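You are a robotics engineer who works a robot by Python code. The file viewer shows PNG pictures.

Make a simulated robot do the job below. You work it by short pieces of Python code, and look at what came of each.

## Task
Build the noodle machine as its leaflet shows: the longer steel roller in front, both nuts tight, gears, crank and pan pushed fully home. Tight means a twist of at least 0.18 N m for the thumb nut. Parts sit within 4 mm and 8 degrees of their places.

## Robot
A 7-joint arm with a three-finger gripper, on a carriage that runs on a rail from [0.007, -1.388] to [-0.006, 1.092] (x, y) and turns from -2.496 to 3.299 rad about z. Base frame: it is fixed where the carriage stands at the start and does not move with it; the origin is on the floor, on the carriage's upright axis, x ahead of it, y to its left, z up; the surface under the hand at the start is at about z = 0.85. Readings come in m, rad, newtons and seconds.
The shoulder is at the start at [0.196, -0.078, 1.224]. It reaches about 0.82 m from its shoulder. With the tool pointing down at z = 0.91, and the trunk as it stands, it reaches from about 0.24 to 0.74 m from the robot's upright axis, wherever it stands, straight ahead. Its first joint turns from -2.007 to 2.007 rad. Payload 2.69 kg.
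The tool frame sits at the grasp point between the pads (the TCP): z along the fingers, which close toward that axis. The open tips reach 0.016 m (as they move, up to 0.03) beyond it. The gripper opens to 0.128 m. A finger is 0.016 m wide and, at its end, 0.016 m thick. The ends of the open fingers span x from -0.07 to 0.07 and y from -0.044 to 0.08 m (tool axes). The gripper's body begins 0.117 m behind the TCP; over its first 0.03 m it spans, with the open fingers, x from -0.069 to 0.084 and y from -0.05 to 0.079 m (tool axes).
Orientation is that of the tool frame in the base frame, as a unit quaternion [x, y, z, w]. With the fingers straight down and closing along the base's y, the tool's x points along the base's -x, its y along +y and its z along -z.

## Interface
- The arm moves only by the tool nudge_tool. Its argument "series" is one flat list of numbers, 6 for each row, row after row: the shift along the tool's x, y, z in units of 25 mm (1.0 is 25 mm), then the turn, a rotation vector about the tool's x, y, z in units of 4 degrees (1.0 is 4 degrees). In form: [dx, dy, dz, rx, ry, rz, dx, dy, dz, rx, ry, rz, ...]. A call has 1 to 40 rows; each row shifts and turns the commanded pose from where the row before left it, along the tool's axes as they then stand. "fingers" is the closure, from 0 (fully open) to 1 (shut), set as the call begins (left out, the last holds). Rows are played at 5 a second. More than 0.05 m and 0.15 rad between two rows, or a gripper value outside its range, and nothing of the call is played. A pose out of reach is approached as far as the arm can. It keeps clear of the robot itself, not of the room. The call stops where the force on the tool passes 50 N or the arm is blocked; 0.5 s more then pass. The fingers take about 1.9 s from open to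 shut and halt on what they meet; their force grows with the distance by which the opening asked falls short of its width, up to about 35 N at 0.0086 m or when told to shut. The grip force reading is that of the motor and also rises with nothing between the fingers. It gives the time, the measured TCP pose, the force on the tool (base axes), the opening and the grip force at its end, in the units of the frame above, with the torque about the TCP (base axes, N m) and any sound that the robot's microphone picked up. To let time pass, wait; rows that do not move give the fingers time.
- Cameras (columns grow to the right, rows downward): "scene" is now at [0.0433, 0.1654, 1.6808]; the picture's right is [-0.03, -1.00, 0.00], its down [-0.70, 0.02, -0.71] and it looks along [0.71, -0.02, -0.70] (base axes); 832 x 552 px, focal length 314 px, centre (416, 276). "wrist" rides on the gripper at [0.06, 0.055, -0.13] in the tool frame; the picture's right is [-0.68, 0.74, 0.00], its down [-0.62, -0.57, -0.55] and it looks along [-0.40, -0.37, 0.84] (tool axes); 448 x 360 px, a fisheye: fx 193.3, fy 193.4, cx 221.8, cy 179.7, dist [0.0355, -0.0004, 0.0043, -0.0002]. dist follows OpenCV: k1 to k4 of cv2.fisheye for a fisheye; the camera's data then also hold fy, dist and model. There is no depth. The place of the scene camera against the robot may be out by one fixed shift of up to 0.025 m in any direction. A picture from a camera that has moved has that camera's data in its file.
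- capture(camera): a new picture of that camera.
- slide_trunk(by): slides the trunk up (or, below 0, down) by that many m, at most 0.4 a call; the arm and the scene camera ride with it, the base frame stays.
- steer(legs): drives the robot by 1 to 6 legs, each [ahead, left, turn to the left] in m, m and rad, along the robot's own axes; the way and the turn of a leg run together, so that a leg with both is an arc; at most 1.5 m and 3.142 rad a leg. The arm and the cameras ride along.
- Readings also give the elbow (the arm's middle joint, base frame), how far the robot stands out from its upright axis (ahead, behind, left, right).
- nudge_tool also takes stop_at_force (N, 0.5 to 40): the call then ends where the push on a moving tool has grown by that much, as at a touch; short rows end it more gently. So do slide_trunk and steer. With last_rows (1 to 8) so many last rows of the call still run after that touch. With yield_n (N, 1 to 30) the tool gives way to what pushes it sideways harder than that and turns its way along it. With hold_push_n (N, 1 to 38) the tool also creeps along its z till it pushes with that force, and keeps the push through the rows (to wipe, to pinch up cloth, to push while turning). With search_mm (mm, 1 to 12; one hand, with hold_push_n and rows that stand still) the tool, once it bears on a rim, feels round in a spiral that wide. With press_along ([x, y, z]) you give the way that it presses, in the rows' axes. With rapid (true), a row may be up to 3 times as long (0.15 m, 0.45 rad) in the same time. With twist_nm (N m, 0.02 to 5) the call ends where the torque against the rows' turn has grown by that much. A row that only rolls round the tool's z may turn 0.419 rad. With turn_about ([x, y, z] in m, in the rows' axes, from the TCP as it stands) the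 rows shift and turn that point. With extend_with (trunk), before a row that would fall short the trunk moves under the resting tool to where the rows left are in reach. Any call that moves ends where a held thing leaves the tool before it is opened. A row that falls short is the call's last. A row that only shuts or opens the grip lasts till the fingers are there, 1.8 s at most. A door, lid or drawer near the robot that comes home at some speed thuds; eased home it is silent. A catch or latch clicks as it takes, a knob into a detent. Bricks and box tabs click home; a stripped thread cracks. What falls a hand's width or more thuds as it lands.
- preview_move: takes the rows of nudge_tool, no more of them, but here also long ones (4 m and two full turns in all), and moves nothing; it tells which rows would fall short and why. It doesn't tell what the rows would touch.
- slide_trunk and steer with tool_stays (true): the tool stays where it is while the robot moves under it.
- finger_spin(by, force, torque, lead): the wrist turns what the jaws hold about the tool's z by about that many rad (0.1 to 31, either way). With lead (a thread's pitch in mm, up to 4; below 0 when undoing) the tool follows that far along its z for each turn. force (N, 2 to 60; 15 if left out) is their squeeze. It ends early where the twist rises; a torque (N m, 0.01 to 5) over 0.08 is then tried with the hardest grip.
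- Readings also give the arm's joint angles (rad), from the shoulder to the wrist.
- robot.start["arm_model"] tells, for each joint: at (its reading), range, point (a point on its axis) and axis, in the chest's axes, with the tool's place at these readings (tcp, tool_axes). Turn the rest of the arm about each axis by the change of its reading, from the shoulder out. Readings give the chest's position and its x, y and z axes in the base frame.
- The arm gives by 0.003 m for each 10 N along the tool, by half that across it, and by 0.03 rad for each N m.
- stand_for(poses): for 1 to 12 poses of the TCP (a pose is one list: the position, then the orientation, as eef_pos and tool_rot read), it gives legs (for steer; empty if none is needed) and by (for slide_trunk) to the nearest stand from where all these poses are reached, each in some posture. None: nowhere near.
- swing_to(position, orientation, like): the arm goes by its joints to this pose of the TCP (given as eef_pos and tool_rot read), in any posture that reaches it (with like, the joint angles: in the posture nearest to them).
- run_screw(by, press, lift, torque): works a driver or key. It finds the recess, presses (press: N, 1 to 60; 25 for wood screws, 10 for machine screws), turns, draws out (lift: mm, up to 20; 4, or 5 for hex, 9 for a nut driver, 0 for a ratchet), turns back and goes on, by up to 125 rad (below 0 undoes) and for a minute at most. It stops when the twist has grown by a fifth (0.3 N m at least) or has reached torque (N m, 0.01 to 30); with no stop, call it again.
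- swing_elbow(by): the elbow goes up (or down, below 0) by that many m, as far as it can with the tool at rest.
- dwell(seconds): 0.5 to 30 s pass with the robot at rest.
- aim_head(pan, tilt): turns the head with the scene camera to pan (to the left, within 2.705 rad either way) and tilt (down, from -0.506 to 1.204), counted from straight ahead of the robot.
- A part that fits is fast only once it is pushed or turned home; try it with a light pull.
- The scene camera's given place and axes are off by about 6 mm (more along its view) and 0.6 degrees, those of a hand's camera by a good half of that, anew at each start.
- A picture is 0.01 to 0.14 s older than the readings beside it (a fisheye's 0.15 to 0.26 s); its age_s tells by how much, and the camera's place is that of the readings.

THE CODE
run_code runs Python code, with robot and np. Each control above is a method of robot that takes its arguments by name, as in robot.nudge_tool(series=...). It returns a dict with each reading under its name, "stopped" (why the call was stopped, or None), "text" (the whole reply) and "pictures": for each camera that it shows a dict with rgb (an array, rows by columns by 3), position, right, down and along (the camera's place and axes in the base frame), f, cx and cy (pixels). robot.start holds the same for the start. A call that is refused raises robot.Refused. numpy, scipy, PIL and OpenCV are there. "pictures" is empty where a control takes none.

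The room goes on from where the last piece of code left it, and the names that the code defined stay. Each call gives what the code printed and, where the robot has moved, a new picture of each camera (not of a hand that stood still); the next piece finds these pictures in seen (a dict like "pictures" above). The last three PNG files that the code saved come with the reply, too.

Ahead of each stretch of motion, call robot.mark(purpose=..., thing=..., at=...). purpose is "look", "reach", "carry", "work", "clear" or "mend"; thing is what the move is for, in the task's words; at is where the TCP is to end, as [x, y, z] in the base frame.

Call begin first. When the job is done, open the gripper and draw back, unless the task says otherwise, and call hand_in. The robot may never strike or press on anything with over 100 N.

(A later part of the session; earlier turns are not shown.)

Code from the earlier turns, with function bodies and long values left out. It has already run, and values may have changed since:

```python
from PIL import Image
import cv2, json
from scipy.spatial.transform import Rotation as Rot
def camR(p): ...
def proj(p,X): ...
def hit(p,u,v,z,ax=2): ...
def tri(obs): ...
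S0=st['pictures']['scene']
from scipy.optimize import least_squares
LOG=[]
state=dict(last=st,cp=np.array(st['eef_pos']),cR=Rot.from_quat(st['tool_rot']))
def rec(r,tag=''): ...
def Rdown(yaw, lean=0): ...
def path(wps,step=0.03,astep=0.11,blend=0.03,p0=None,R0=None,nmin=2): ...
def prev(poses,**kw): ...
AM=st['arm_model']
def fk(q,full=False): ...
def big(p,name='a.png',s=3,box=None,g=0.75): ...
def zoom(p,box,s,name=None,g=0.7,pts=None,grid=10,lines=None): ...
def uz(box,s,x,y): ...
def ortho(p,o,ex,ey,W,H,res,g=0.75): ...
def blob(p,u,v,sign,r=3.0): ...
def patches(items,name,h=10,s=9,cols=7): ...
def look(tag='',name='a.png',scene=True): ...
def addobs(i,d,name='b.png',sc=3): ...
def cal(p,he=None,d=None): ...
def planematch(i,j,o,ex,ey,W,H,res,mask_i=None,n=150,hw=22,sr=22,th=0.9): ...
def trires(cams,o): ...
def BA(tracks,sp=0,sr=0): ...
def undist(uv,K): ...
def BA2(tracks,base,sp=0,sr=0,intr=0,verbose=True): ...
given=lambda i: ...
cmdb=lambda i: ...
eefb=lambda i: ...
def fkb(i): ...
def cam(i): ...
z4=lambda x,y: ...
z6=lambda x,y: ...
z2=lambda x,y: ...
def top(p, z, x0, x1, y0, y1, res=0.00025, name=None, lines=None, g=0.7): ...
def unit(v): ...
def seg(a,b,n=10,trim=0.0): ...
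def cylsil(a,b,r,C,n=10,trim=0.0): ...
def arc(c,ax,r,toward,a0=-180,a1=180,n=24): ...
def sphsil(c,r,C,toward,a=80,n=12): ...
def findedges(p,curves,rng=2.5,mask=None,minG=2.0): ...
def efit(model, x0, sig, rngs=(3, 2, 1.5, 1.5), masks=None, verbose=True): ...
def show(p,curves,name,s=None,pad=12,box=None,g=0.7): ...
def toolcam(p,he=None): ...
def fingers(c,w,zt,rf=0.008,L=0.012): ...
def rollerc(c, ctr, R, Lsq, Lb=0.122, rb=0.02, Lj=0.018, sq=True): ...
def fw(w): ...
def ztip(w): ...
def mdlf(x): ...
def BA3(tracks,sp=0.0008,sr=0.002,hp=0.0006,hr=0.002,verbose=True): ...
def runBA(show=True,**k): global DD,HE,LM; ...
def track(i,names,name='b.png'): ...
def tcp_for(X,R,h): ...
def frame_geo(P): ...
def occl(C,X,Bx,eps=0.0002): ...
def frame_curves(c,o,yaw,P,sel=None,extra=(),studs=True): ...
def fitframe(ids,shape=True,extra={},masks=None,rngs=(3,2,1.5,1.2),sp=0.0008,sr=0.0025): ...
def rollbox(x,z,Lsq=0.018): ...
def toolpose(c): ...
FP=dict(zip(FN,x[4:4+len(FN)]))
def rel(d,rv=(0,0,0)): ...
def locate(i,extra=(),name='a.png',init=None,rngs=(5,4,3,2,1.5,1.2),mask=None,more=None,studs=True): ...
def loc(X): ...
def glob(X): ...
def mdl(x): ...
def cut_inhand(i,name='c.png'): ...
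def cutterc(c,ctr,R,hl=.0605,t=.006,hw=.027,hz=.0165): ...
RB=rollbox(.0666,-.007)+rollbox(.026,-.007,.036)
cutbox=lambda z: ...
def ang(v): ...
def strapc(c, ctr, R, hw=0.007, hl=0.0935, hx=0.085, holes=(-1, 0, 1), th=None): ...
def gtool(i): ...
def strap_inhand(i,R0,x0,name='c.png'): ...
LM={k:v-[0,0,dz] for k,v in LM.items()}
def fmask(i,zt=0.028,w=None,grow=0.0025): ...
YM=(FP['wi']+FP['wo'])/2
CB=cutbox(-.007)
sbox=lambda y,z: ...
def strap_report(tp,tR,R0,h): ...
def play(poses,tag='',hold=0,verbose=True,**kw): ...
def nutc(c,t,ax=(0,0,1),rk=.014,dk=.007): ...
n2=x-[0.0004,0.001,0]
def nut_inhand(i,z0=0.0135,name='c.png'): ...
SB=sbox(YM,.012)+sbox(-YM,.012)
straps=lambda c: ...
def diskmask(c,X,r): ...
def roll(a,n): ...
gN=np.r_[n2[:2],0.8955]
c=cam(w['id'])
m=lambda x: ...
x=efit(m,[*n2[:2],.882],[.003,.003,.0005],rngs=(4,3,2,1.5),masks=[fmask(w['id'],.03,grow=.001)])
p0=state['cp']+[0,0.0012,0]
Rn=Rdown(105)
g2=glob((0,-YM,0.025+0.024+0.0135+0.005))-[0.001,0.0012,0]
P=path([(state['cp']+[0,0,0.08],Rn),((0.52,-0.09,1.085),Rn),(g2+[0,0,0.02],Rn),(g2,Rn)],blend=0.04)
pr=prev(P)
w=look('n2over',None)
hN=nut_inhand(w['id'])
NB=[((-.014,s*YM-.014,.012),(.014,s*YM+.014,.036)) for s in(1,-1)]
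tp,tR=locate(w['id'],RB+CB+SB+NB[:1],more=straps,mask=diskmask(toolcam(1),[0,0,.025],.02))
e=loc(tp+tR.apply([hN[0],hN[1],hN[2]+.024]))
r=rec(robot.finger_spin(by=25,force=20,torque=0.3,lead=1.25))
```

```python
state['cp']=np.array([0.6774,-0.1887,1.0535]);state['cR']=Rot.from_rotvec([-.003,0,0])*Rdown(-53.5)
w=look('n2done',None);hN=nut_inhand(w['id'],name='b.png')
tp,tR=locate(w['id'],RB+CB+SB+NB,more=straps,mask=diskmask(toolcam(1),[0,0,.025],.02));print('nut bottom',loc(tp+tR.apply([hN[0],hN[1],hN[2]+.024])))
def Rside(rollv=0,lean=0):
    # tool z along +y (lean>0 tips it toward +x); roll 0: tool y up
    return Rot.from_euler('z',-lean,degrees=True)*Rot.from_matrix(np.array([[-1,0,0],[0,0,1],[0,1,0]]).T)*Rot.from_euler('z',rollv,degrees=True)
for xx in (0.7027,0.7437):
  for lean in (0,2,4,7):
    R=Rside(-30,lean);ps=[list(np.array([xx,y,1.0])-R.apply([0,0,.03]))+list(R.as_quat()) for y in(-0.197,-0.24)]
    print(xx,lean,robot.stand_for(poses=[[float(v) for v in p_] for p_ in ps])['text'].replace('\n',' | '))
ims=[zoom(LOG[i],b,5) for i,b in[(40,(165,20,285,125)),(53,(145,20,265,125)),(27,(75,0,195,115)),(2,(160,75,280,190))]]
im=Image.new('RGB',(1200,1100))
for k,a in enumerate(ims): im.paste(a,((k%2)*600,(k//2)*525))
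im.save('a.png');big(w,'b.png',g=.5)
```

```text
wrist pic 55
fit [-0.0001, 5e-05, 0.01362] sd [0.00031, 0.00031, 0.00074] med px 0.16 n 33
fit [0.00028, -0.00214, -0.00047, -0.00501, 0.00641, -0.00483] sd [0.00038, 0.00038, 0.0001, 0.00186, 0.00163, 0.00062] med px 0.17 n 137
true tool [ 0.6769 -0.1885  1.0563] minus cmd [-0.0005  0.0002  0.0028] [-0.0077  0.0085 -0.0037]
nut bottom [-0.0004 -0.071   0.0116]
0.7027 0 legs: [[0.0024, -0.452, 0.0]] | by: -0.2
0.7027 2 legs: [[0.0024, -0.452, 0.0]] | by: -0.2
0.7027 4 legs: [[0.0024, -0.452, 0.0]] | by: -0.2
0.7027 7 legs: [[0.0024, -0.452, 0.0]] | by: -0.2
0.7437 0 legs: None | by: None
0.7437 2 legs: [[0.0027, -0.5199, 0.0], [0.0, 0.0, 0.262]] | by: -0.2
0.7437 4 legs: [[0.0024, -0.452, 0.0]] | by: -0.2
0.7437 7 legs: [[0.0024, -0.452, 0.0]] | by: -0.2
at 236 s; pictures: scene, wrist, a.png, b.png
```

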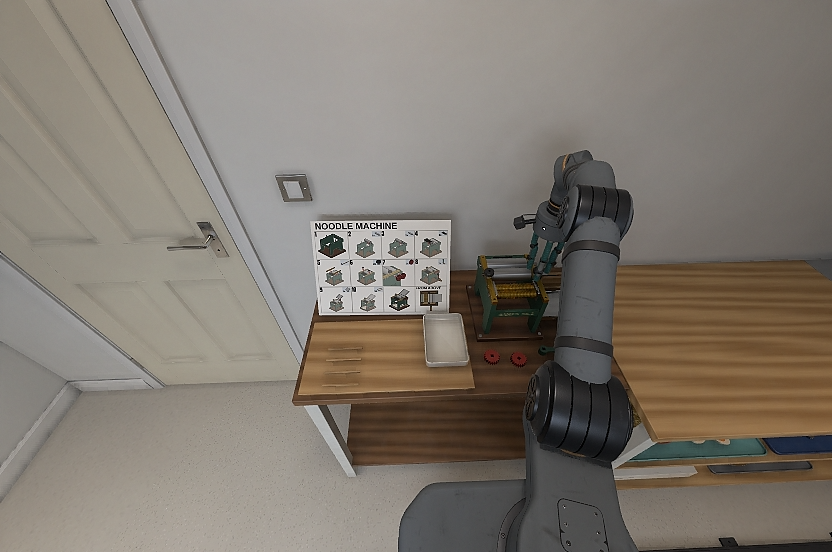

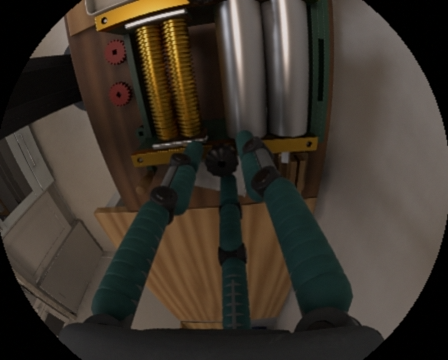

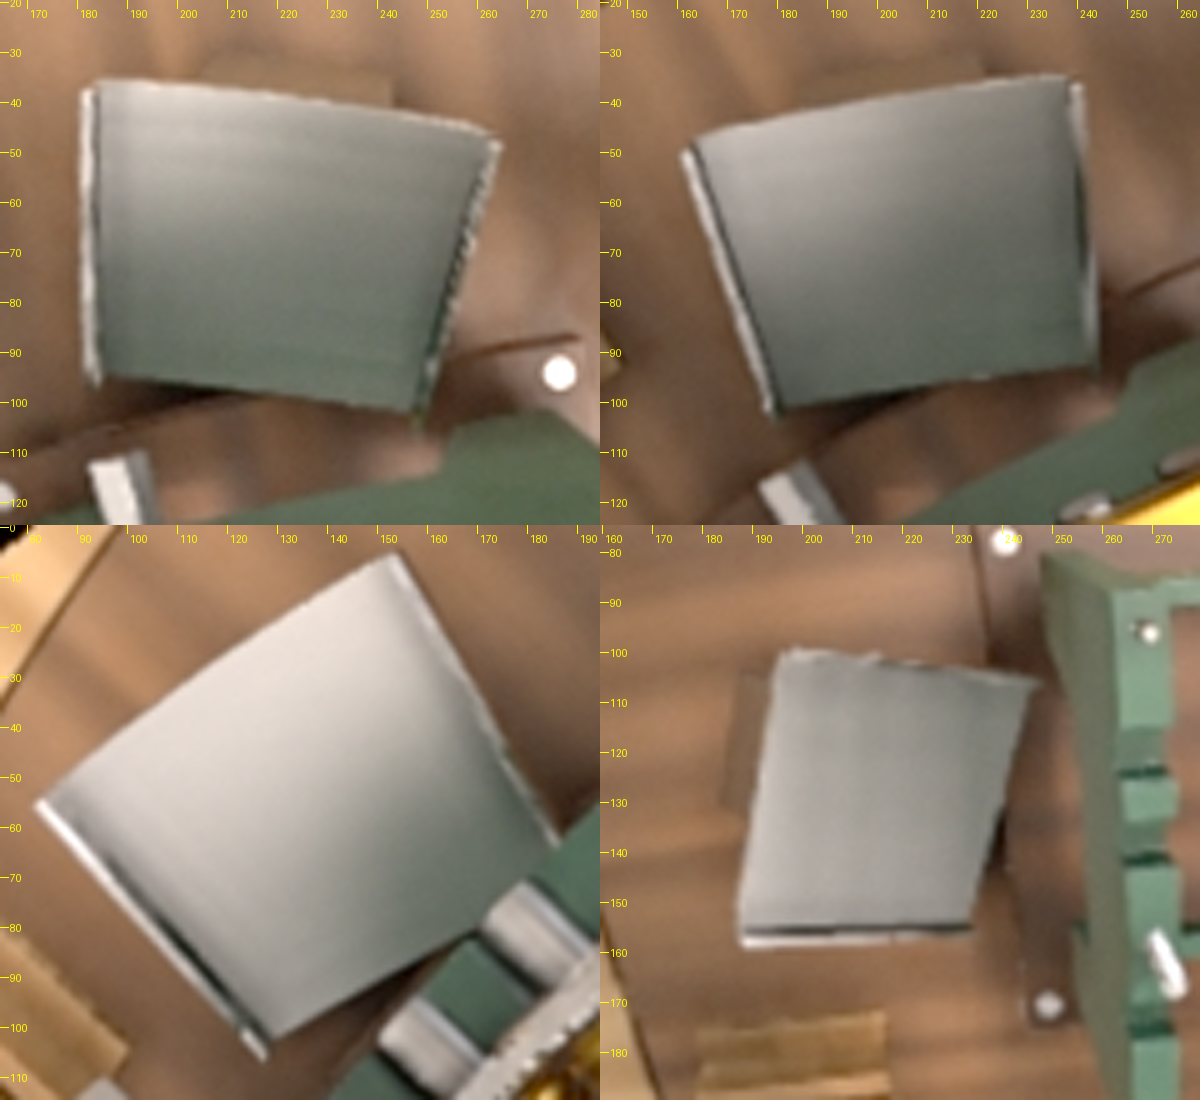

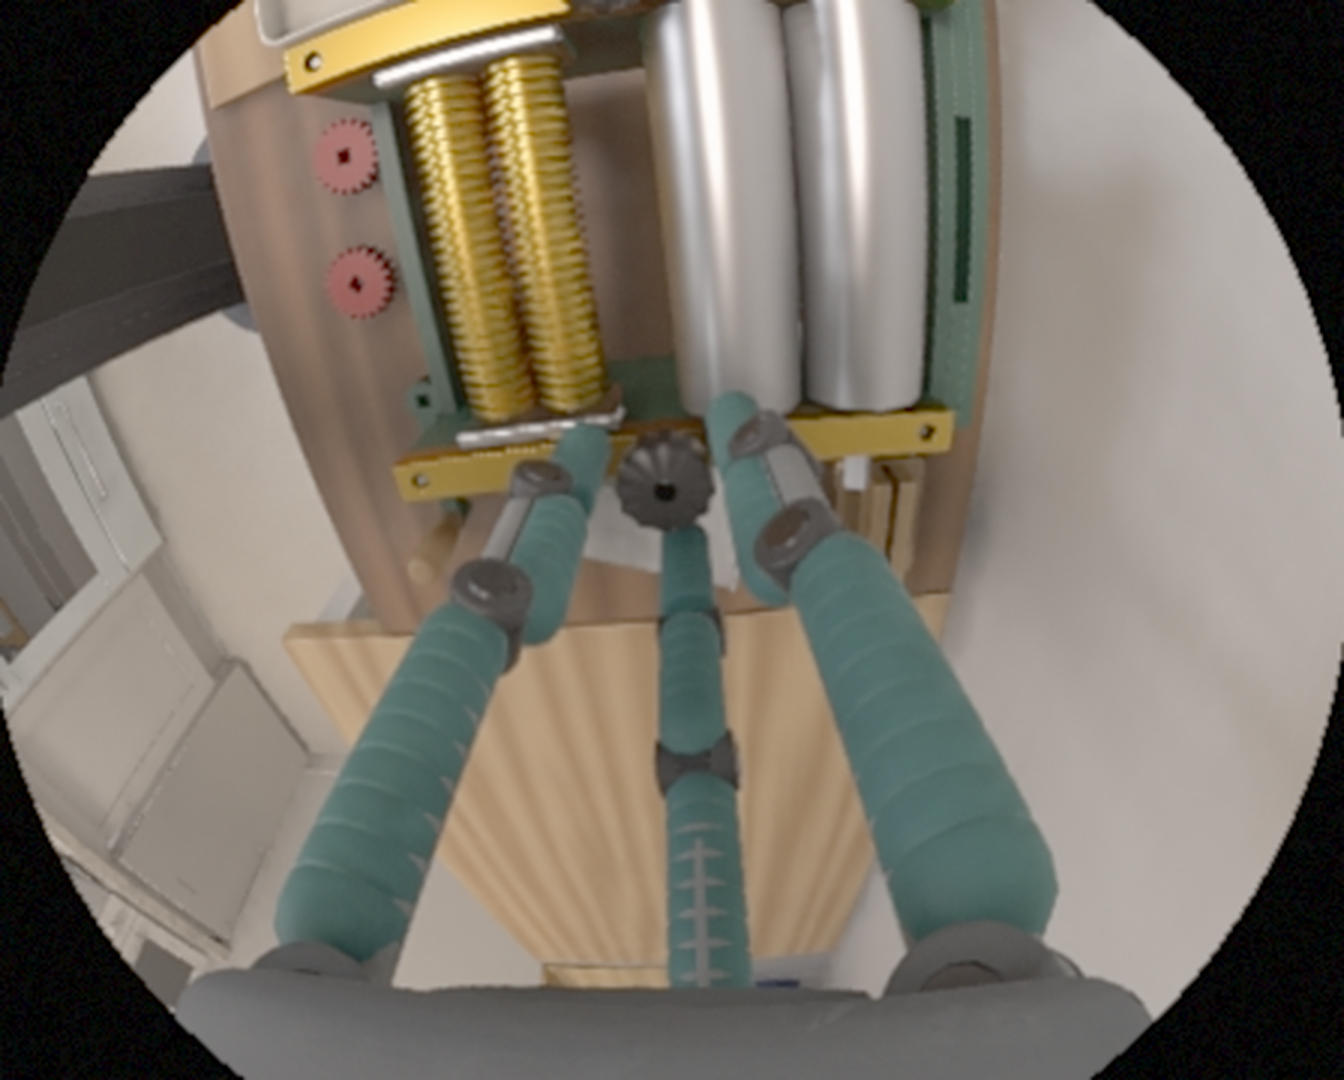

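```python
CH={'A':{40:(182,37.5),53:(161.5,50),27:(82,55.5),2:(188,158.5)},'B':{40:(183,96.5),53:(179,102.5),27:(127.2,106.3),2:(234,157)},
'C':{40:(264,48),53:(240,36.5),27:(153,5.3),2:(198,99.5)},'D':{40:(248,106),53:(243.5,94.5),2:(247.5,106)},
'tb':{40:(205,31.5),53:(185,36),2:(183.5,131.5)},'tf':{40:(243,33),53:(221,30.5),2:(187,104)},
'tableBR':{2:(177,208),53:(84,72.5),27:(44,104),40:(90,37)},'t2FL':{1:(116,95),55:(96.5,208)}}
CP={}
for n,o in CH.items():
    CP[n],e=tri([(cam(i),*uv) for i,uv in o.items()]);print(n,CP[n],e)
for a,b in('AB','CD','AC','BD'): print(a,b,np.linalg.norm(CP[a]-CP[b]),unit(CP[a]-CP[b]))
# scene camera correction from known points
SP=[(LM['scrFL'],(479.9,335.6)),(LM['scrFR'],(538.7,333.4)),(LM['gear1'],(491.4,355.6)),(LM['gear2'],(518.3,358)),(LM['crank'],(543,348.7)),(LM['nut1'],(445.8,377.4)),(LM['sAm'],(411.3,350)),(LM['sAf'],(408,377.3)),(LM['sAb'],(413.9,325.9)),(LM['sBb'],(393.8,323.8)),(LM['sBf'],(391.4,374.8)),(glob((FP['xb'],FP['wo'],FP['zb'])),(477.5,256.7)),(glob((FP['xb'],-FP['wo'],FP['zb'])),(525.5,254.8)),(glob((0,YM,.025)),(488,273.5)),(glob((0,-YM,.025)),(537,272.2))]
def scal(p,x):
    q=dict(p);q['position']=p['position']+x[:3];q['right'],q['down'],q['along']=(camR(p)@Rot.from_rotvec(x[3:]).as_matrix()).T;return q
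s=least_squares(lambda x:np.r_[np.concatenate([proj(scal(S0,x),X)-uv for X,uv in SP])/.3,x[:3]/.02,x[3:]/.01],np.zeros(6));SX=s.x;print(SX,np.abs(s.fun).max())
Sc=scal(S0,SX)
print('t2 corner',hit(Sc,652,441,.85),hit(Sc,831,437,.85),'t1 front',hit(Sc,560,390,.85),'back',hit(Sc,566,267,.85),hit(Sc,831,260,.85))
def gearang(i,ctr,name=None,R=None,rs=(0.0205,0.0215)):
    c=cam(i) if isinstance(i,(int,np.integer)) else i;R=R or Rot.identity()
    return Image.fromarray(ortho(c,np.asarray(ctr)+R.apply([.03,.03,0]),R.apply([0,-1,0]),R.apply([-1,0,0]),400,400,.00015))
im=Image.new('RGB',(1200,800))
for k,(i,n) in enumerate([(44,'gear1'),(51,'gear1'),(4,'gear1'),(51,'gear2'),(27,'gear2'),(4,'gear2')]): im.paste(gearang(i,LM[n]),((k%3)*400,(k//3)*400))
im.save('a.png')
zoom(LOG[51],(55,25,145,150),9,'b.png')
```

```text
A [ 0.7012 -0.3203  0.9253] [array([-0.1, -0.1]), array([-0.5, -0.3]), array([-0.5,  0. ]), array([ 0.6, -0.6])]
B [ 0.7323 -0.2372  0.8807] [array([-0.7, -0.3]), array([0.1, 0.9]), array([-0.5, -1. ]), array([ 0.4, -0.4])]
C [ 0.5998 -0.2835  0.9231] [array([0. , 0.1]), array([-0.2, -0.2]), array([-0.4,  0.1]), array([ 0.2, -0.3])]
D [ 0.6312 -0.2     0.8827] [array([ 0.4, -1.2]), array([-0.2,  0.1]), array([1. , 0.3])]
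tb [ 0.6718 -0.3348  0.854 ] [array([ 1. , -1.1]), array([-1.2,  0.4]), array([ 0.8, -0.2])]
tf [ 0.6146 -0.3151  0.8594] [array([0.7, 1.1]), array([-1.4, -1.4]), array([ 0.5, -0.2])]
tableBR [ 0.8834 -0.4083  0.8405] [array([ 0.7, -1.3]), array([-1.5, -0.1]), array([-0.7,  1. ]), array([ 0.8, -0.5])]
t2FL [ 0.289  -0.4048  0.8368] [array([ 0.2, -0.6]), array([0.3, 0.6])]
A B 0.0992651563024518 [-0.3132 -0.8367  0.4493]
C D 0.09783706264590179 [-0.3207 -0.8526  0.4125]
A C 0.1079217036255305 [ 0.9398 -0.3412  0.0205]
B D 0.10776724670583772 [ 0.9384 -0.3451 -0.0189]
[ 0.0034  0.0062 -0.0201 -0.0042 -0.0058  0.0045] 2.6082777184571646
t2 corner [ 0.2792 -0.3918  0.85  ] [ 0.2737 -0.8224  0.85  ] t1 front [ 0.4112 -0.2182  0.85  ] back [ 0.8813 -0.4091  0.85  ] [ 0.8805 -1.4213  0.85  ]
at 236 s; pictures: a.png, b.png
```

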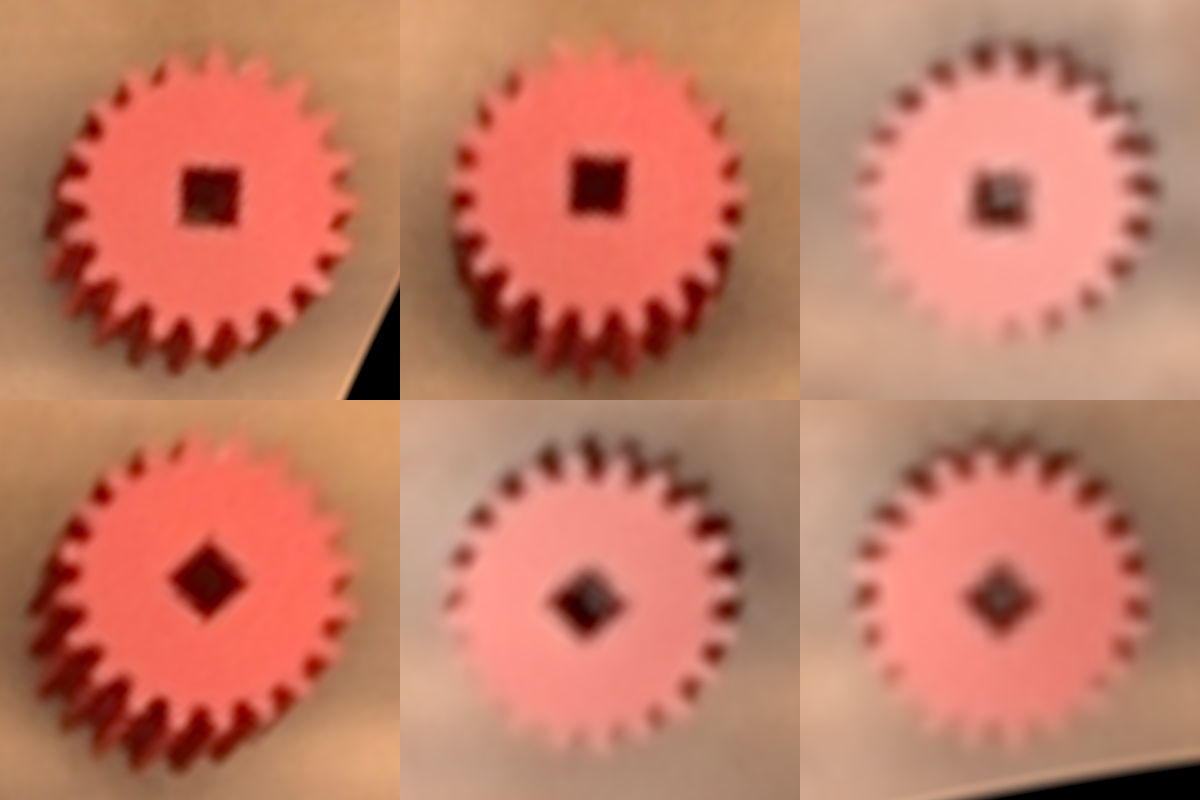

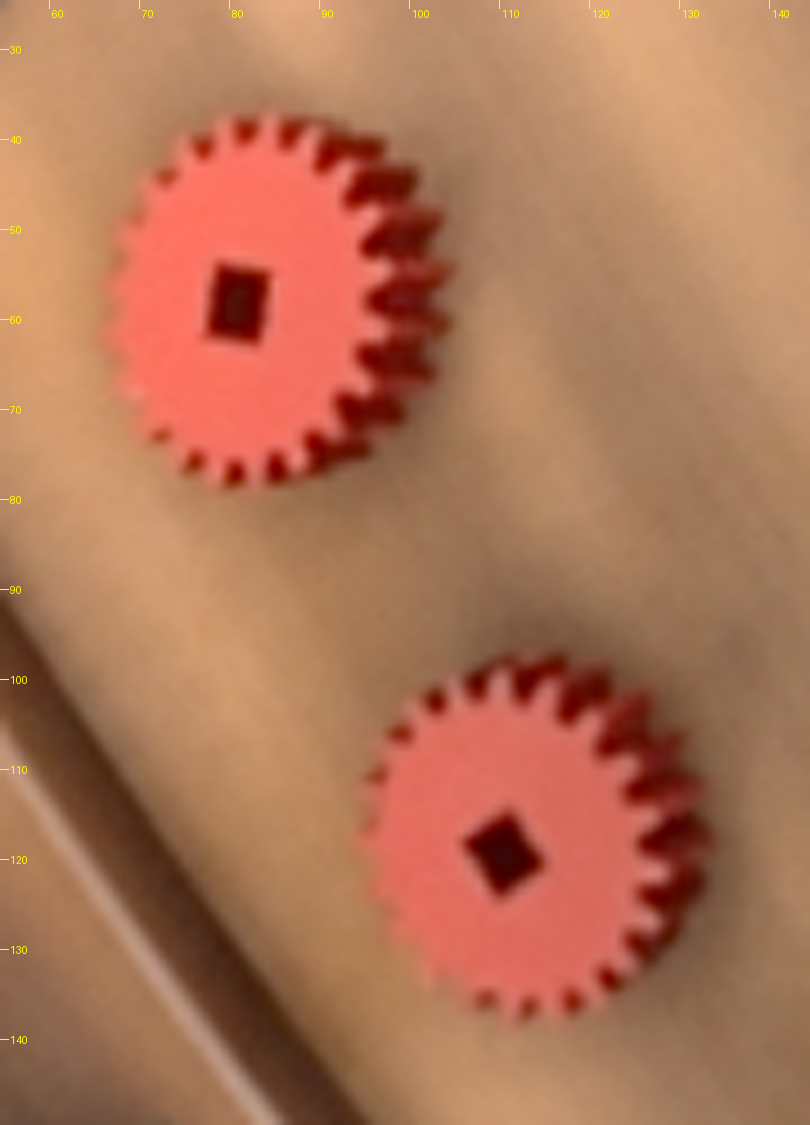

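```python
for j4 in (0.035,0.1,0.15,0.2,0.3,0.4):
    p_,R,pts=fk([0,0,1.5,j4,0,0,0],True);print(j4,np.linalg.norm(pts[5]-pts[2]),pts[2],pts[3],pts[5])
def ik(p_,R,q0,chest,head=0,w0=0.002):
    Rh=Rot.from_euler('z',head);pl=Rh.inv().apply(np.asarray(p_)-chest);Rl=Rh.inv()*R;rg=np.array(AM['range'])
    def f(q):
        a,b=fk(q);return np.r_[a-pl,0.3*(Rot.from_matrix(b)*Rl.inv()).as_rotvec(),w0*(q-q0)]
    s=least_squares(f,np.clip(q0,rg[:,0]+1e-3,rg[:,1]-1e-3),bounds=(rg[:,0],rg[:,1]));return s.x,np.linalg.norm(s.fun[:6])
for lean in (0,0.5,1,1.5,2):
  for y in (-0.197,-0.215,-0.27):
    R=Rside(-8,lean);print(lean,y,*ik(np.array([.7437,y,1.0])-R.apply([0,0,.03]),R,np.array([0,0,1.3,.5,-2.1,1.9,-.6]),np.array([.0027,-.52,1.005]),w0=.0003))
def shaftc(c,xs_,phi,y1,z=-0.007,h=.004,y0=-0.080,end=True):
    # square shaft edges; phi measured from -X toward +Z
    cs=[np.array([xs_-h*2**.5*np.cos(a),0,z+h*2**.5*np.sin(a)]) for a in phi+np.radians([45,135,225,315])];Cl=loc(c['position'])
    far=np.argmax([np.hypot(q[0]-Cl[0],q[2]-Cl[2]) for q in cs])
    out=[glob(seg(q+[0,y0,0],q+[0,y1,0],8,.1)) for k,q in enumerate(cs) if k!=far]
    return out+([glob(seg(cs[k]+[0,y1,0],cs[(k+1)%4]+[0,y1,0],4,.2)) for k in range(4)] if end else [])
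im=Image.new('RGB',(1400,1300))
for k,i in enumerate((40,53,27,19)):
    c=cam(i);im.paste(show(c,shaftc(c,FP['s4'],np.radians(52),-.097)+(shaftc(c,FP['s3'],np.radians(33),-.115) if i!=19 else []),None,s=8,pad=8),((k%2)*700,(k//2)*650))
im.save('a.png')
```

```text
0.035 0.5214738010730697 [0.217 0.    0.   ] [ 0.506   0.0001 -0.0146] [ 0.7377 -0.      0.0288]
0.1 0.5231886965140183 [0.217 0.    0.   ] [ 0.506   0.0001 -0.0146] [ 0.74   -0.      0.0136]
0.15 0.5241358871027243 [0.217 0.    0.   ] [ 0.506   0.0001 -0.0146] [ 0.7412 -0.      0.0019]
0.2 0.524758945470014 [0.217 0.    0.   ] [ 0.506   0.0001 -0.0146] [ 0.7417 -0.     -0.0099]
0.3 0.5250312682758658 [0.217 0.    0.   ] [ 0.506   0.0001 -0.0146] [ 0.741  -0.     -0.0334]
0.4 0.5240049629279436 [0.217 0.    0.   ] [ 0.506   0.0001 -0.0146] [ 0.7379 -0.     -0.0568]
0 -0.197 [-0.1145  0.124   1.4451  0.3016  0.9467  1.924  -0.938 ] 2.566607945393902e-06
0 -0.215 [-0.0919  0.129   1.4422  0.3082  0.9219  1.9628 -0.9616] 2.5411083718624533e-06
0 -0.27 [ 0.0875  0.0006  1.4589  0.2708  0.8774  2.0332 -0.9789] 0.0011183476026991814
0.5 -0.197 [-0.2015  0.2367  1.4278  0.3402  0.9311  1.9477 -0.9714] 1.0973029181218434e-06
0.5 -0.215 [-0.1756  0.2374  1.4238  0.3491  0.906   1.9855 -0.9962] 1.100971101398825e-06
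0.5 -0.27 [-0.012   0.1302  1.4375  0.3186  0.8517  2.0677 -1.0249] 2.91835642752411e-06
1 -0.197 [-0.2579  0.3094  1.4147  0.3694  0.9236  1.9584 -0.993 ] 1.128004568120674e-06
1 -0.215 [-0.2306  0.3086  1.4102  0.3795  0.898   1.9958 -1.0185] 1.0899889541158338e-06
1 -0.27 [-0.0919  0.2342  1.4173  0.3636  0.8334  2.0897 -1.0626] 1.1742478739328489e-06
1.5 -0.197 [-0.3027  0.3671  1.4034  0.3947  0.9193  1.964  -1.0099] 1.2470394529714433e-06
1.5 -0.215 [-0.2746  0.3654  1.3984  0.4058  0.8933  2.0012 -1.036 ] 1.1936147320538998e-06
1.5 -0.27 [-0.1451  0.3033  1.4026  0.3964  0.8237  2.0998 -1.0868] 1.0053693484450016e-06
2 -0.197 [-0.341   0.4162  1.393   0.4178  0.9169  1.9668 -1.0241] 1.353086595767784e-06
2 -0.215 [-0.3122  0.4138  1.3877  0.4296  0.8906  2.0039 -1.0506] 1.2969814055535284e-06
2 -0.27 [-0.1878  0.359   1.3903  0.4238  0.8177  2.1051 -1.1053] 1.0567822131376148e-06
at 236 s; pictures: a.png
```

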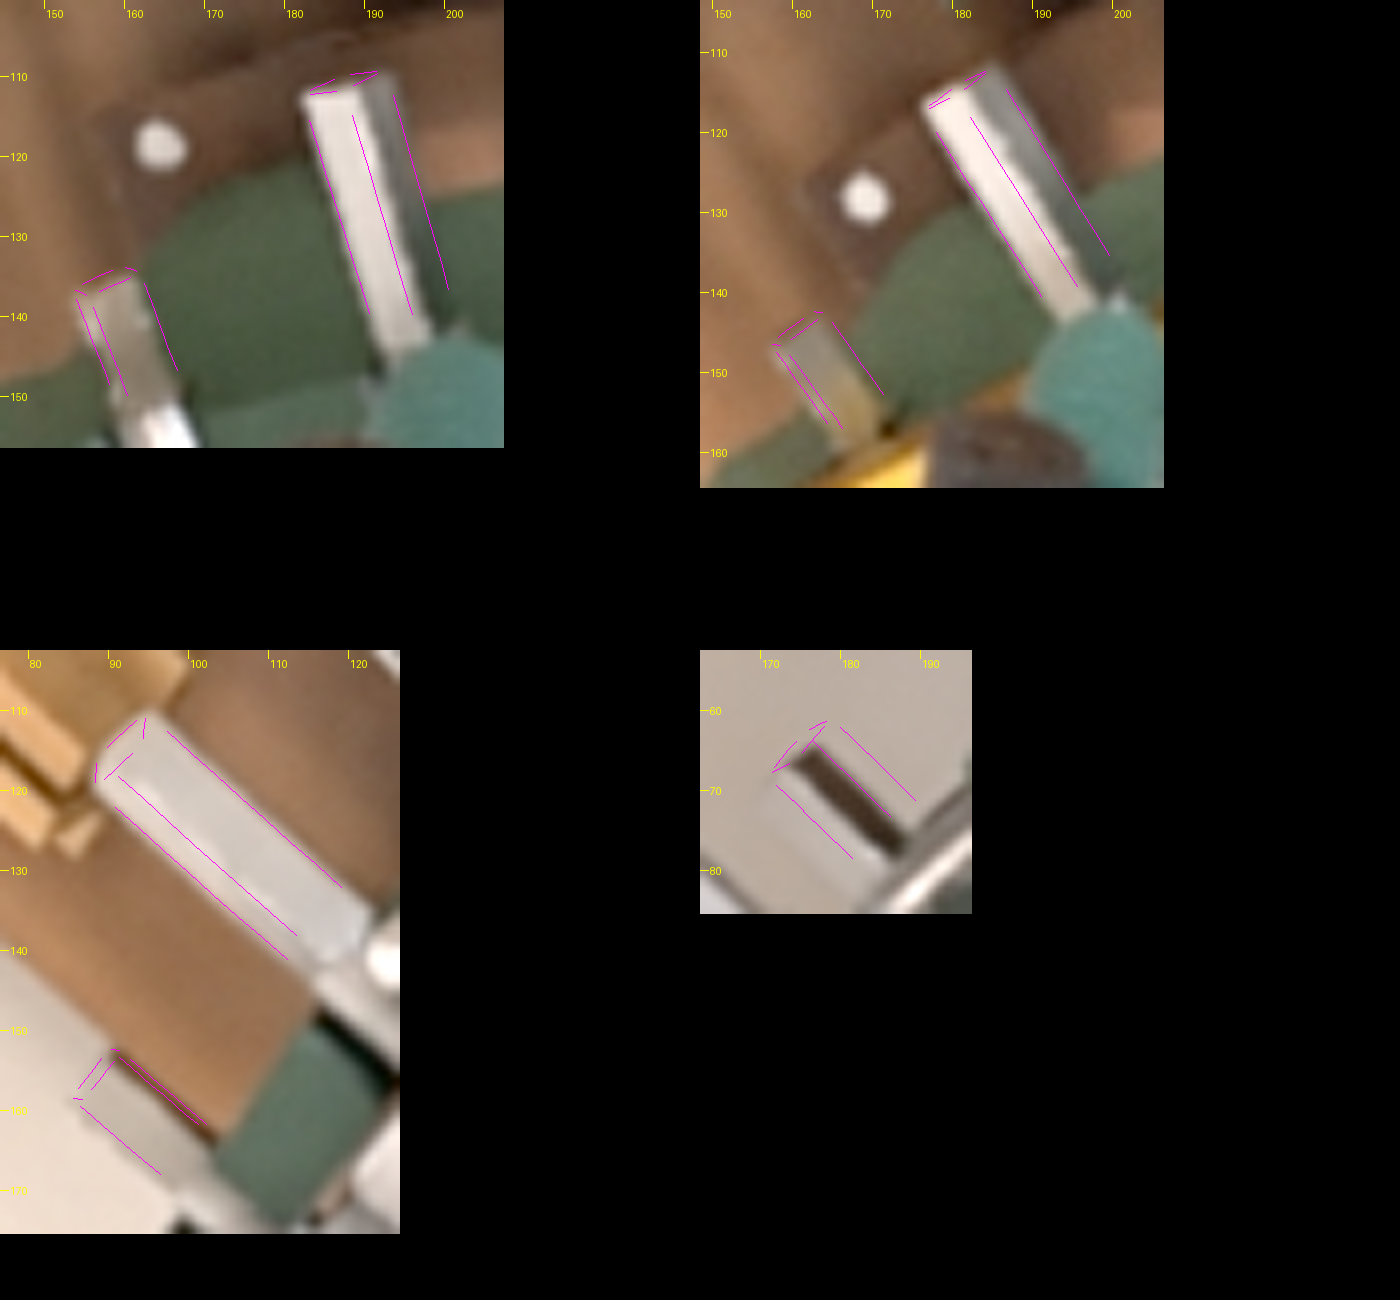

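```python
state['cp']=np.array([0.6774,-0.1887,1.0545]);state['cR']=Rot.from_rotvec([-.003,0.002,0])*Rdown(-53.5)
Rg=Rdown(-32.5);g1=np.array([0.5115,-0.0525,0.881])
robot.mark(purpose='reach',thing='first gear',at=g1.tolist())
r=play(path([rel((0,0,0.04)),((0.53,-0.08,1.085),Rg),(g1+[-0.003,0,0.07],Rg)],blend=0.02),'g1pre',fingers=fw(0.058))
r=rec(robot.steer(legs=[[0.0027,-0.52,0.0]],tool_stays=True));print(r['text'])
```

```text
stop: None | t 239.0 pos [0.5079, -0.0545, 0.9518] q [0.279, 0.96, 0.0, -0.002] F [-0.4, -0.2, -0.7] T [0.02, 0.03, -0.03] w 0.0579 gf 0.0 J [0.066, 0.084, 0.653, 2.234, -0.072, 0.295, 0.34] | cmd [ 0.5085 -0.0525  0.951 ] | log 57
time: 249.7
eef_pos: [0.5089, -0.0502, 0.9528]
tool_rot: [0.279, 0.96, 0.001, -0.001]
ft_force: [0.2, -0.1, 0.1]
torque: [0.0, -0.03, -0.02]
gripper_width: 0.0579
finger_force: 0.1
joint angles: [-0.735, -0.096, 1.131, 1.026, -0.314, 1.154, 1.082]
elbow: [0.3636, -0.2121, 1.3321]
trunk travel left (down, up): [-0.859, 0.131]
robot x, y, heading: [-0.0001, -0.5183, -0.003]
stands out: [0.576, 0.219, 1.819, 1.083]
chest position: [0.0028, -0.517, 1.242]
chest axes: [[1.0, -0.0015, 0.0006], [0.0015, 1.0, 0.0006], [-0.0006, -0.0006, 1.0]]
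head pan, tilt: [-0.031, 0.782]
at 250 s; pictures: scene, wrist
```

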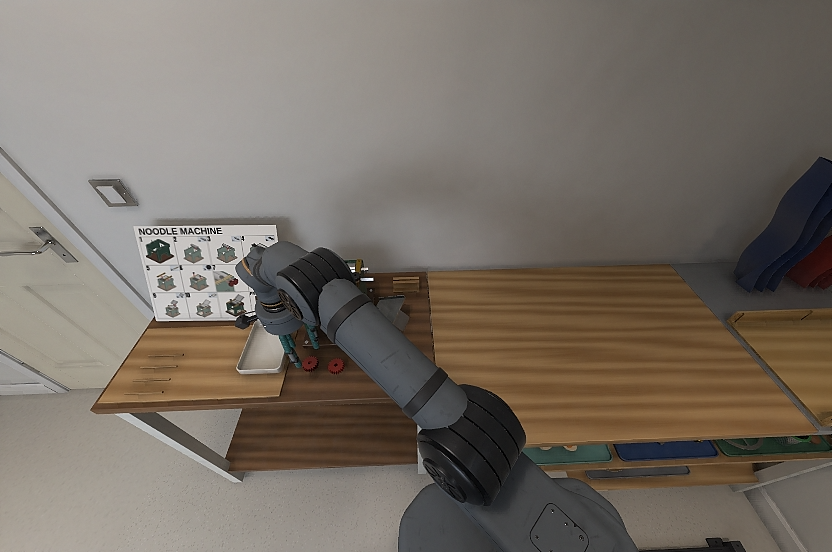

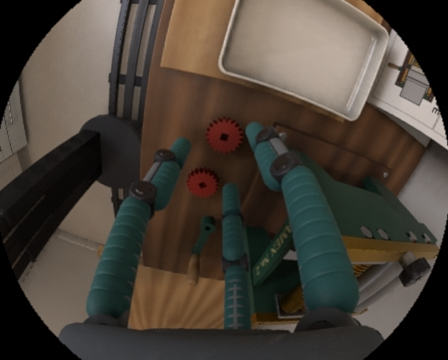

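```python
state['cp']=np.array([0.5088,-0.0510,0.952])
w=look('g1a',None)
def sqc(ctr,R,a,h=.0044,n=4):
    cs=[np.asarray(ctr)+R.apply([h*2**.5*np.cos(t),h*2**.5*np.sin(t),0]) for t in a+np.radians([45,135,225,315])]
    return [seg(cs[k],cs[(k+1)%4],n,.22) for k in range(4)]
def gear_outline(a,rt=.0225,rr=.0182,wt=.17,wr=.62):
    p_=np.radians(18);t=np.concatenate([a+p_*(k+np.array([-wr/2,-wt/2,wt/2,wr/2])) for k in range(20)]);r_=np.tile([rr,rt,rt,rr],20)
    return np.c_[r_*np.cos(t),r_*np.sin(t),0*t]
def gearfit(c,ctr,R,a,sig=(.002,.002,.0005),mask=None,name=None,fitshape=False):
    # photometric fit of the gear's lit face (outline and square hole)
    u0=proj(c,ctr);U,V=int(u0[0])-34,int(u0[1])-34;S=8;img=np.pad(np.asarray(c['rgb']).astype(np.float32),((40,40),(40,40),(0,0)))[V+40:V+108,U+40:U+108]
    ok=np.ones((68,68),bool) if mask is None else ~np.pad(mask,40)[V+40:V+108,U+40:U+108]
    def poly(X,m,val): cv2.fillPoly(m,[np.round(((proj(c,X)-[U,V]+.5)*S-.5)*16).astype(np.int32)],val,cv2.LINE_AA,4)
    nz=-np.sign(R.inv().apply(c['position']-ctr)[2])
    def rend(x):
        C_=np.asarray(ctr)+R.apply(x[:3]);o=gear_outline(x[3],*x[4:]);f=np.zeros((68*S,68*S),np.uint8);s_=f.copy();h_=f.copy()
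        poly(C_+R.apply(o),f,255);poly(np.array([C_+R.apply([.0044*2**.5*np.cos(t),.0044*2**.5*np.sin(t),0]) for t in x[3]+np.radians([45,135,225,315])]),h_,255)
        for d in np.linspace(0,.012,9): poly(C_+R.apply(o+[0,0,nz*d]),s_,255)
        b=lambda m:cv2.GaussianBlur(cv2.resize(m.astype(np.float32)/255,(68,68),interpolation=cv2.INTER_AREA),(0,0),0.7)
        return b(f),b(s_),b(h_)
    x0=np.r_[0,0,0,a,GS];f0,s0,_=rend(x0);ok&=cv2.dilate((s0>.3).astype(np.uint8),np.ones((3,3)))>0;yy,xx=(np.mgrid[:68,:68]-34)/34.
    sg=np.r_[sig,0.2,np.array([.001,.001,.1,.1])*(1 if fitshape else 1e-4)]
    def res(x):
        f,s_,h_=rend(x);Bm=np.stack([f-h_,(f-h_)*xx,(f-h_)*yy,s_-f,h_,1-s_,(1-s_)*xx,(1-s_)*yy],-1)[ok];e=(Bm@np.linalg.lstsq(Bm,img[ok],rcond=None)[0]-img[ok]).ravel()/(img[ok].std()*.3)
        return np.r_[np.sign(e)*np.sqrt(np.log1p(e*e)),(x-x0)/sg]
    stp=np.r_[[.0002]*3,.01,.0002,.0002,.03,.03];x=x0.copy();nv=8 if fitshape else 4
    cand=[x0+np.r_[0,0,0,d,0,0,0,0] for d in np.radians([-6,-3,0,3,6])];x=min(cand,key=lambda z:(res(z)**2).sum())
    for _ in range(14):
        r0=res(x);J=np.stack([(res(x+np.eye(8)[k]*stp[k])-res(x-np.eye(8)[k]*stp[k]))/(2*stp[k]) for k in range(nv)],1);x[:nv]-=np.linalg.lstsq(J,r0,rcond=None)[0]
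    C_=np.asarray(ctr)+R.apply(x[:3]);print('gear',C_,'angle %.1f'%np.degrees(x[3]),x[4:],'rms %.2f'%res(x).std())
    if name: show(c,[C_+R.apply(gear_outline(x[3],*x[4:]))]+sqc(C_,R,x[3]),name,pad=18)
    return C_,x[3],x[4:]
GS=np.array([.0225,.0182,.17,.62])
c=cam(51);_,_,GS=gearfit(c,hit(c,110.4,119.2,.8632),Rot.identity(),np.radians(-2.5),fitshape=True,name='a.png')
G2,ga2,_=gearfit(c,hit(c,81,58.2,.8632),Rot.identity(),np.radians(42.5))
c=cam(w['id']);u=blob(w,224,136.5,-1,4);G1,ga1,_=gearfit(c,hit(c,*u,.8632),Rot.identity(),np.radians(-2.5),sig=(.002,.002,.003),name='b.png')
tp,tR=gtool(w['id']);print('gear rel',G1-tp,tp-state['cp'],(tR*state['cR'].inv()).as_rotvec())
zoom(LOG[-1],(340,250,440,345),11,'c.png')
```

```text
wrist pic 57
gear [ 0.5148 -0.0523  0.8625] angle -2.6 [0.0225 0.0186 0.278  0.6384] rms 0.32
gear [ 0.5037 -0.1274  0.8633] angle 41.9 [0.0225 0.0186 0.278  0.6384] rms 0.33
gear [ 0.5118 -0.0556  0.8605] angle -2.6 [0.0225 0.0186 0.278  0.6384] rms 0.35
gear rel [ 0.0037 -0.0047 -0.0931] [-0.0007  0.0001  0.0017] [ 0.001  -0.0014  0.0021]
at 250 s; pictures: a.png, b.png, c.png
```

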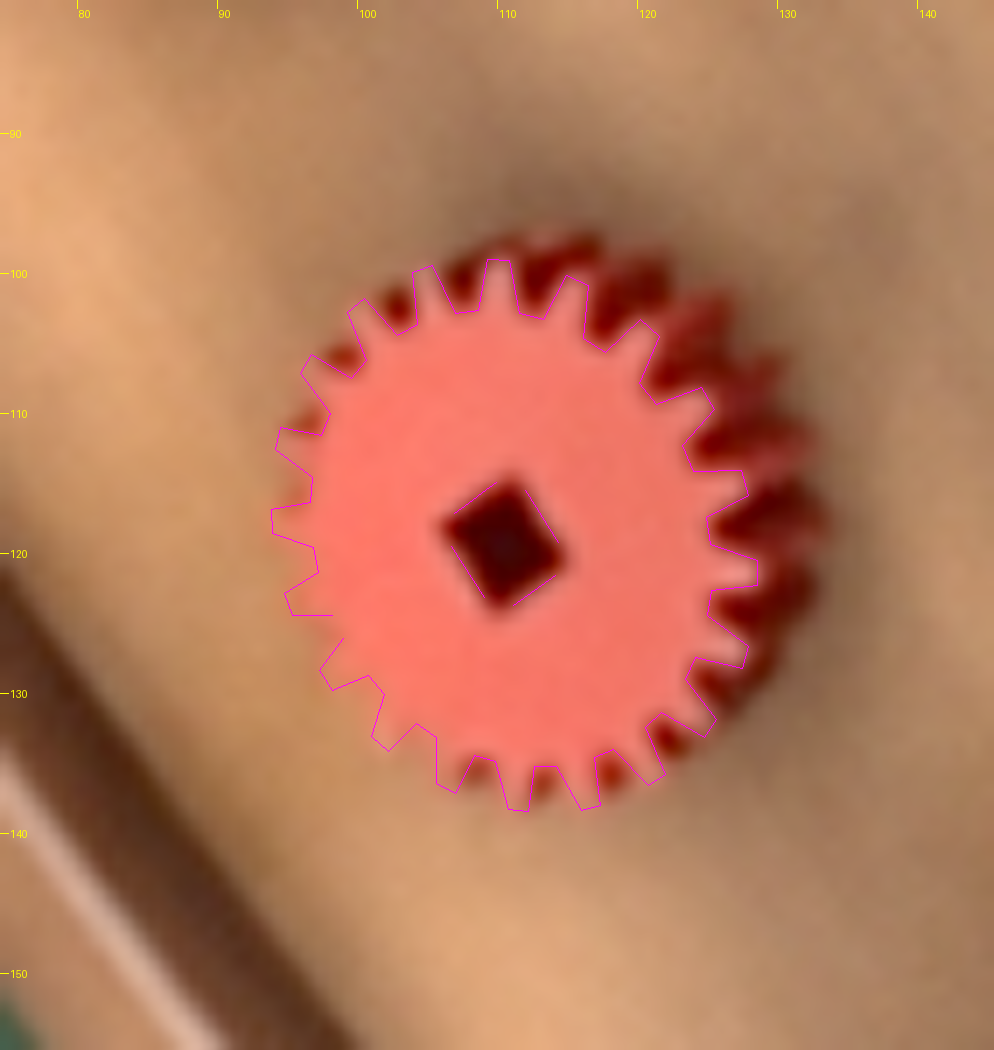

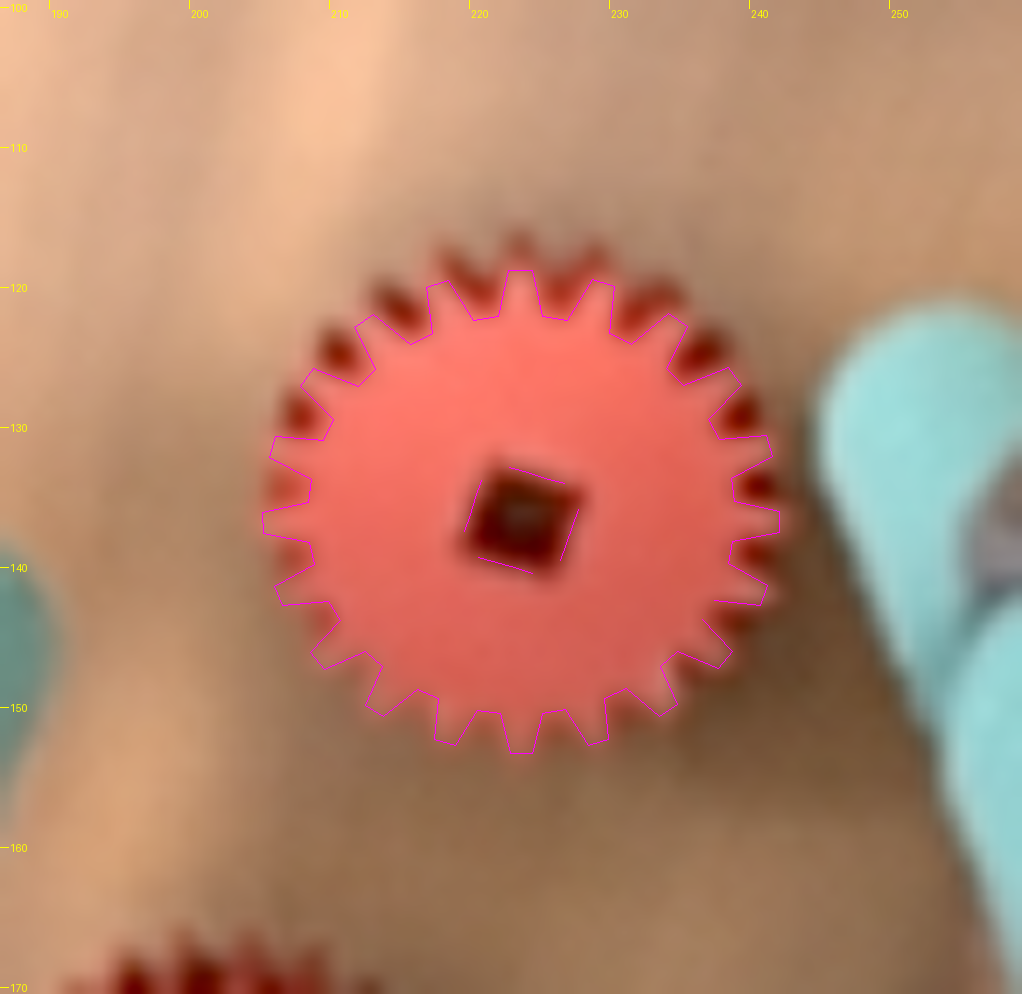

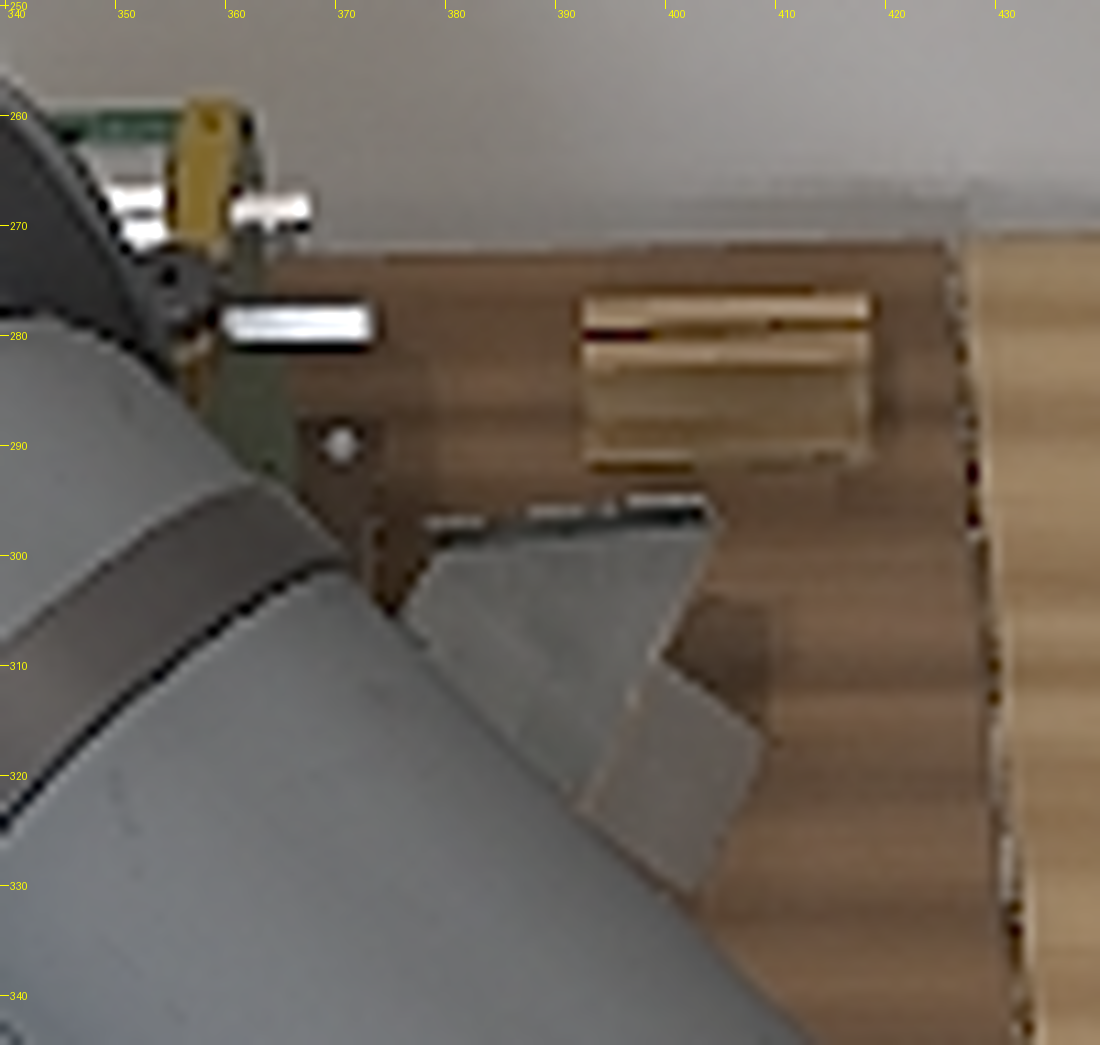

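```python
r=play(path([rel((0.003,-0.004,-0.03)),rel((0.003,-0.004,-0.052))],step=0.02),'g1b',verbose=False)
r=play(path([rel((0,0,-0.0215))],step=0.005),'g1c',stop_at_force=3)
r=play([],hold=1,fingers=fw(0.033));r=play([],hold=1,verbose=False)
w=look('g1grip',None,False)
def gear_inhand(i,a,z=0.0175,name='c.png'):
    c=toolcam(i);return gearfit(c,np.array([0,0,z]),Rot.identity(),np.radians(a),sig=(.0007,.0007,.003),mask=fmask(i,.029,grow=.0005),name=name)
hG=gear_inhand(w['id'],60)
```

```text
stop: stopped in row 5: the force on the tool changed by as much as was asked; the commanded pose now lies on the row's line, as far along as the tool got | t 252.7 pos [0.5132, -0.0542, 0.8906] q [0.279, 0.96, 0.001, 0.0] F [-0.4, 0.8, 1.4] T [-0.05, 0.0, 0.02] w 0.0579 gf 0.0 J [-0.733, -0.091, 1.278, 0.979, -0.278, 1.031, 1.112] | cmd [ 0.5118 -0.055   0.8906] | log 59
stop: None | t 253.9 pos [0.5112, -0.0556, 0.8912] q [0.279, 0.96, 0.001, 0.001] F [-0.6, -0.4, -0.6] T [-0.02, 0.01, -0.03] w 0.0393 gf 20.7 J [-0.731, -0.091, 1.272, 0.991, -0.276, 1.025, 1.114] | cmd [ 0.5118 -0.055   0.8906] | log 59
wrist pic 59
gear [-0.0009 -0.      0.0279] angle 61.7 [0.0225 0.0186 0.278  0.6384] rms 0.58
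at 254 s; pictures: scene, wrist, c.png
```

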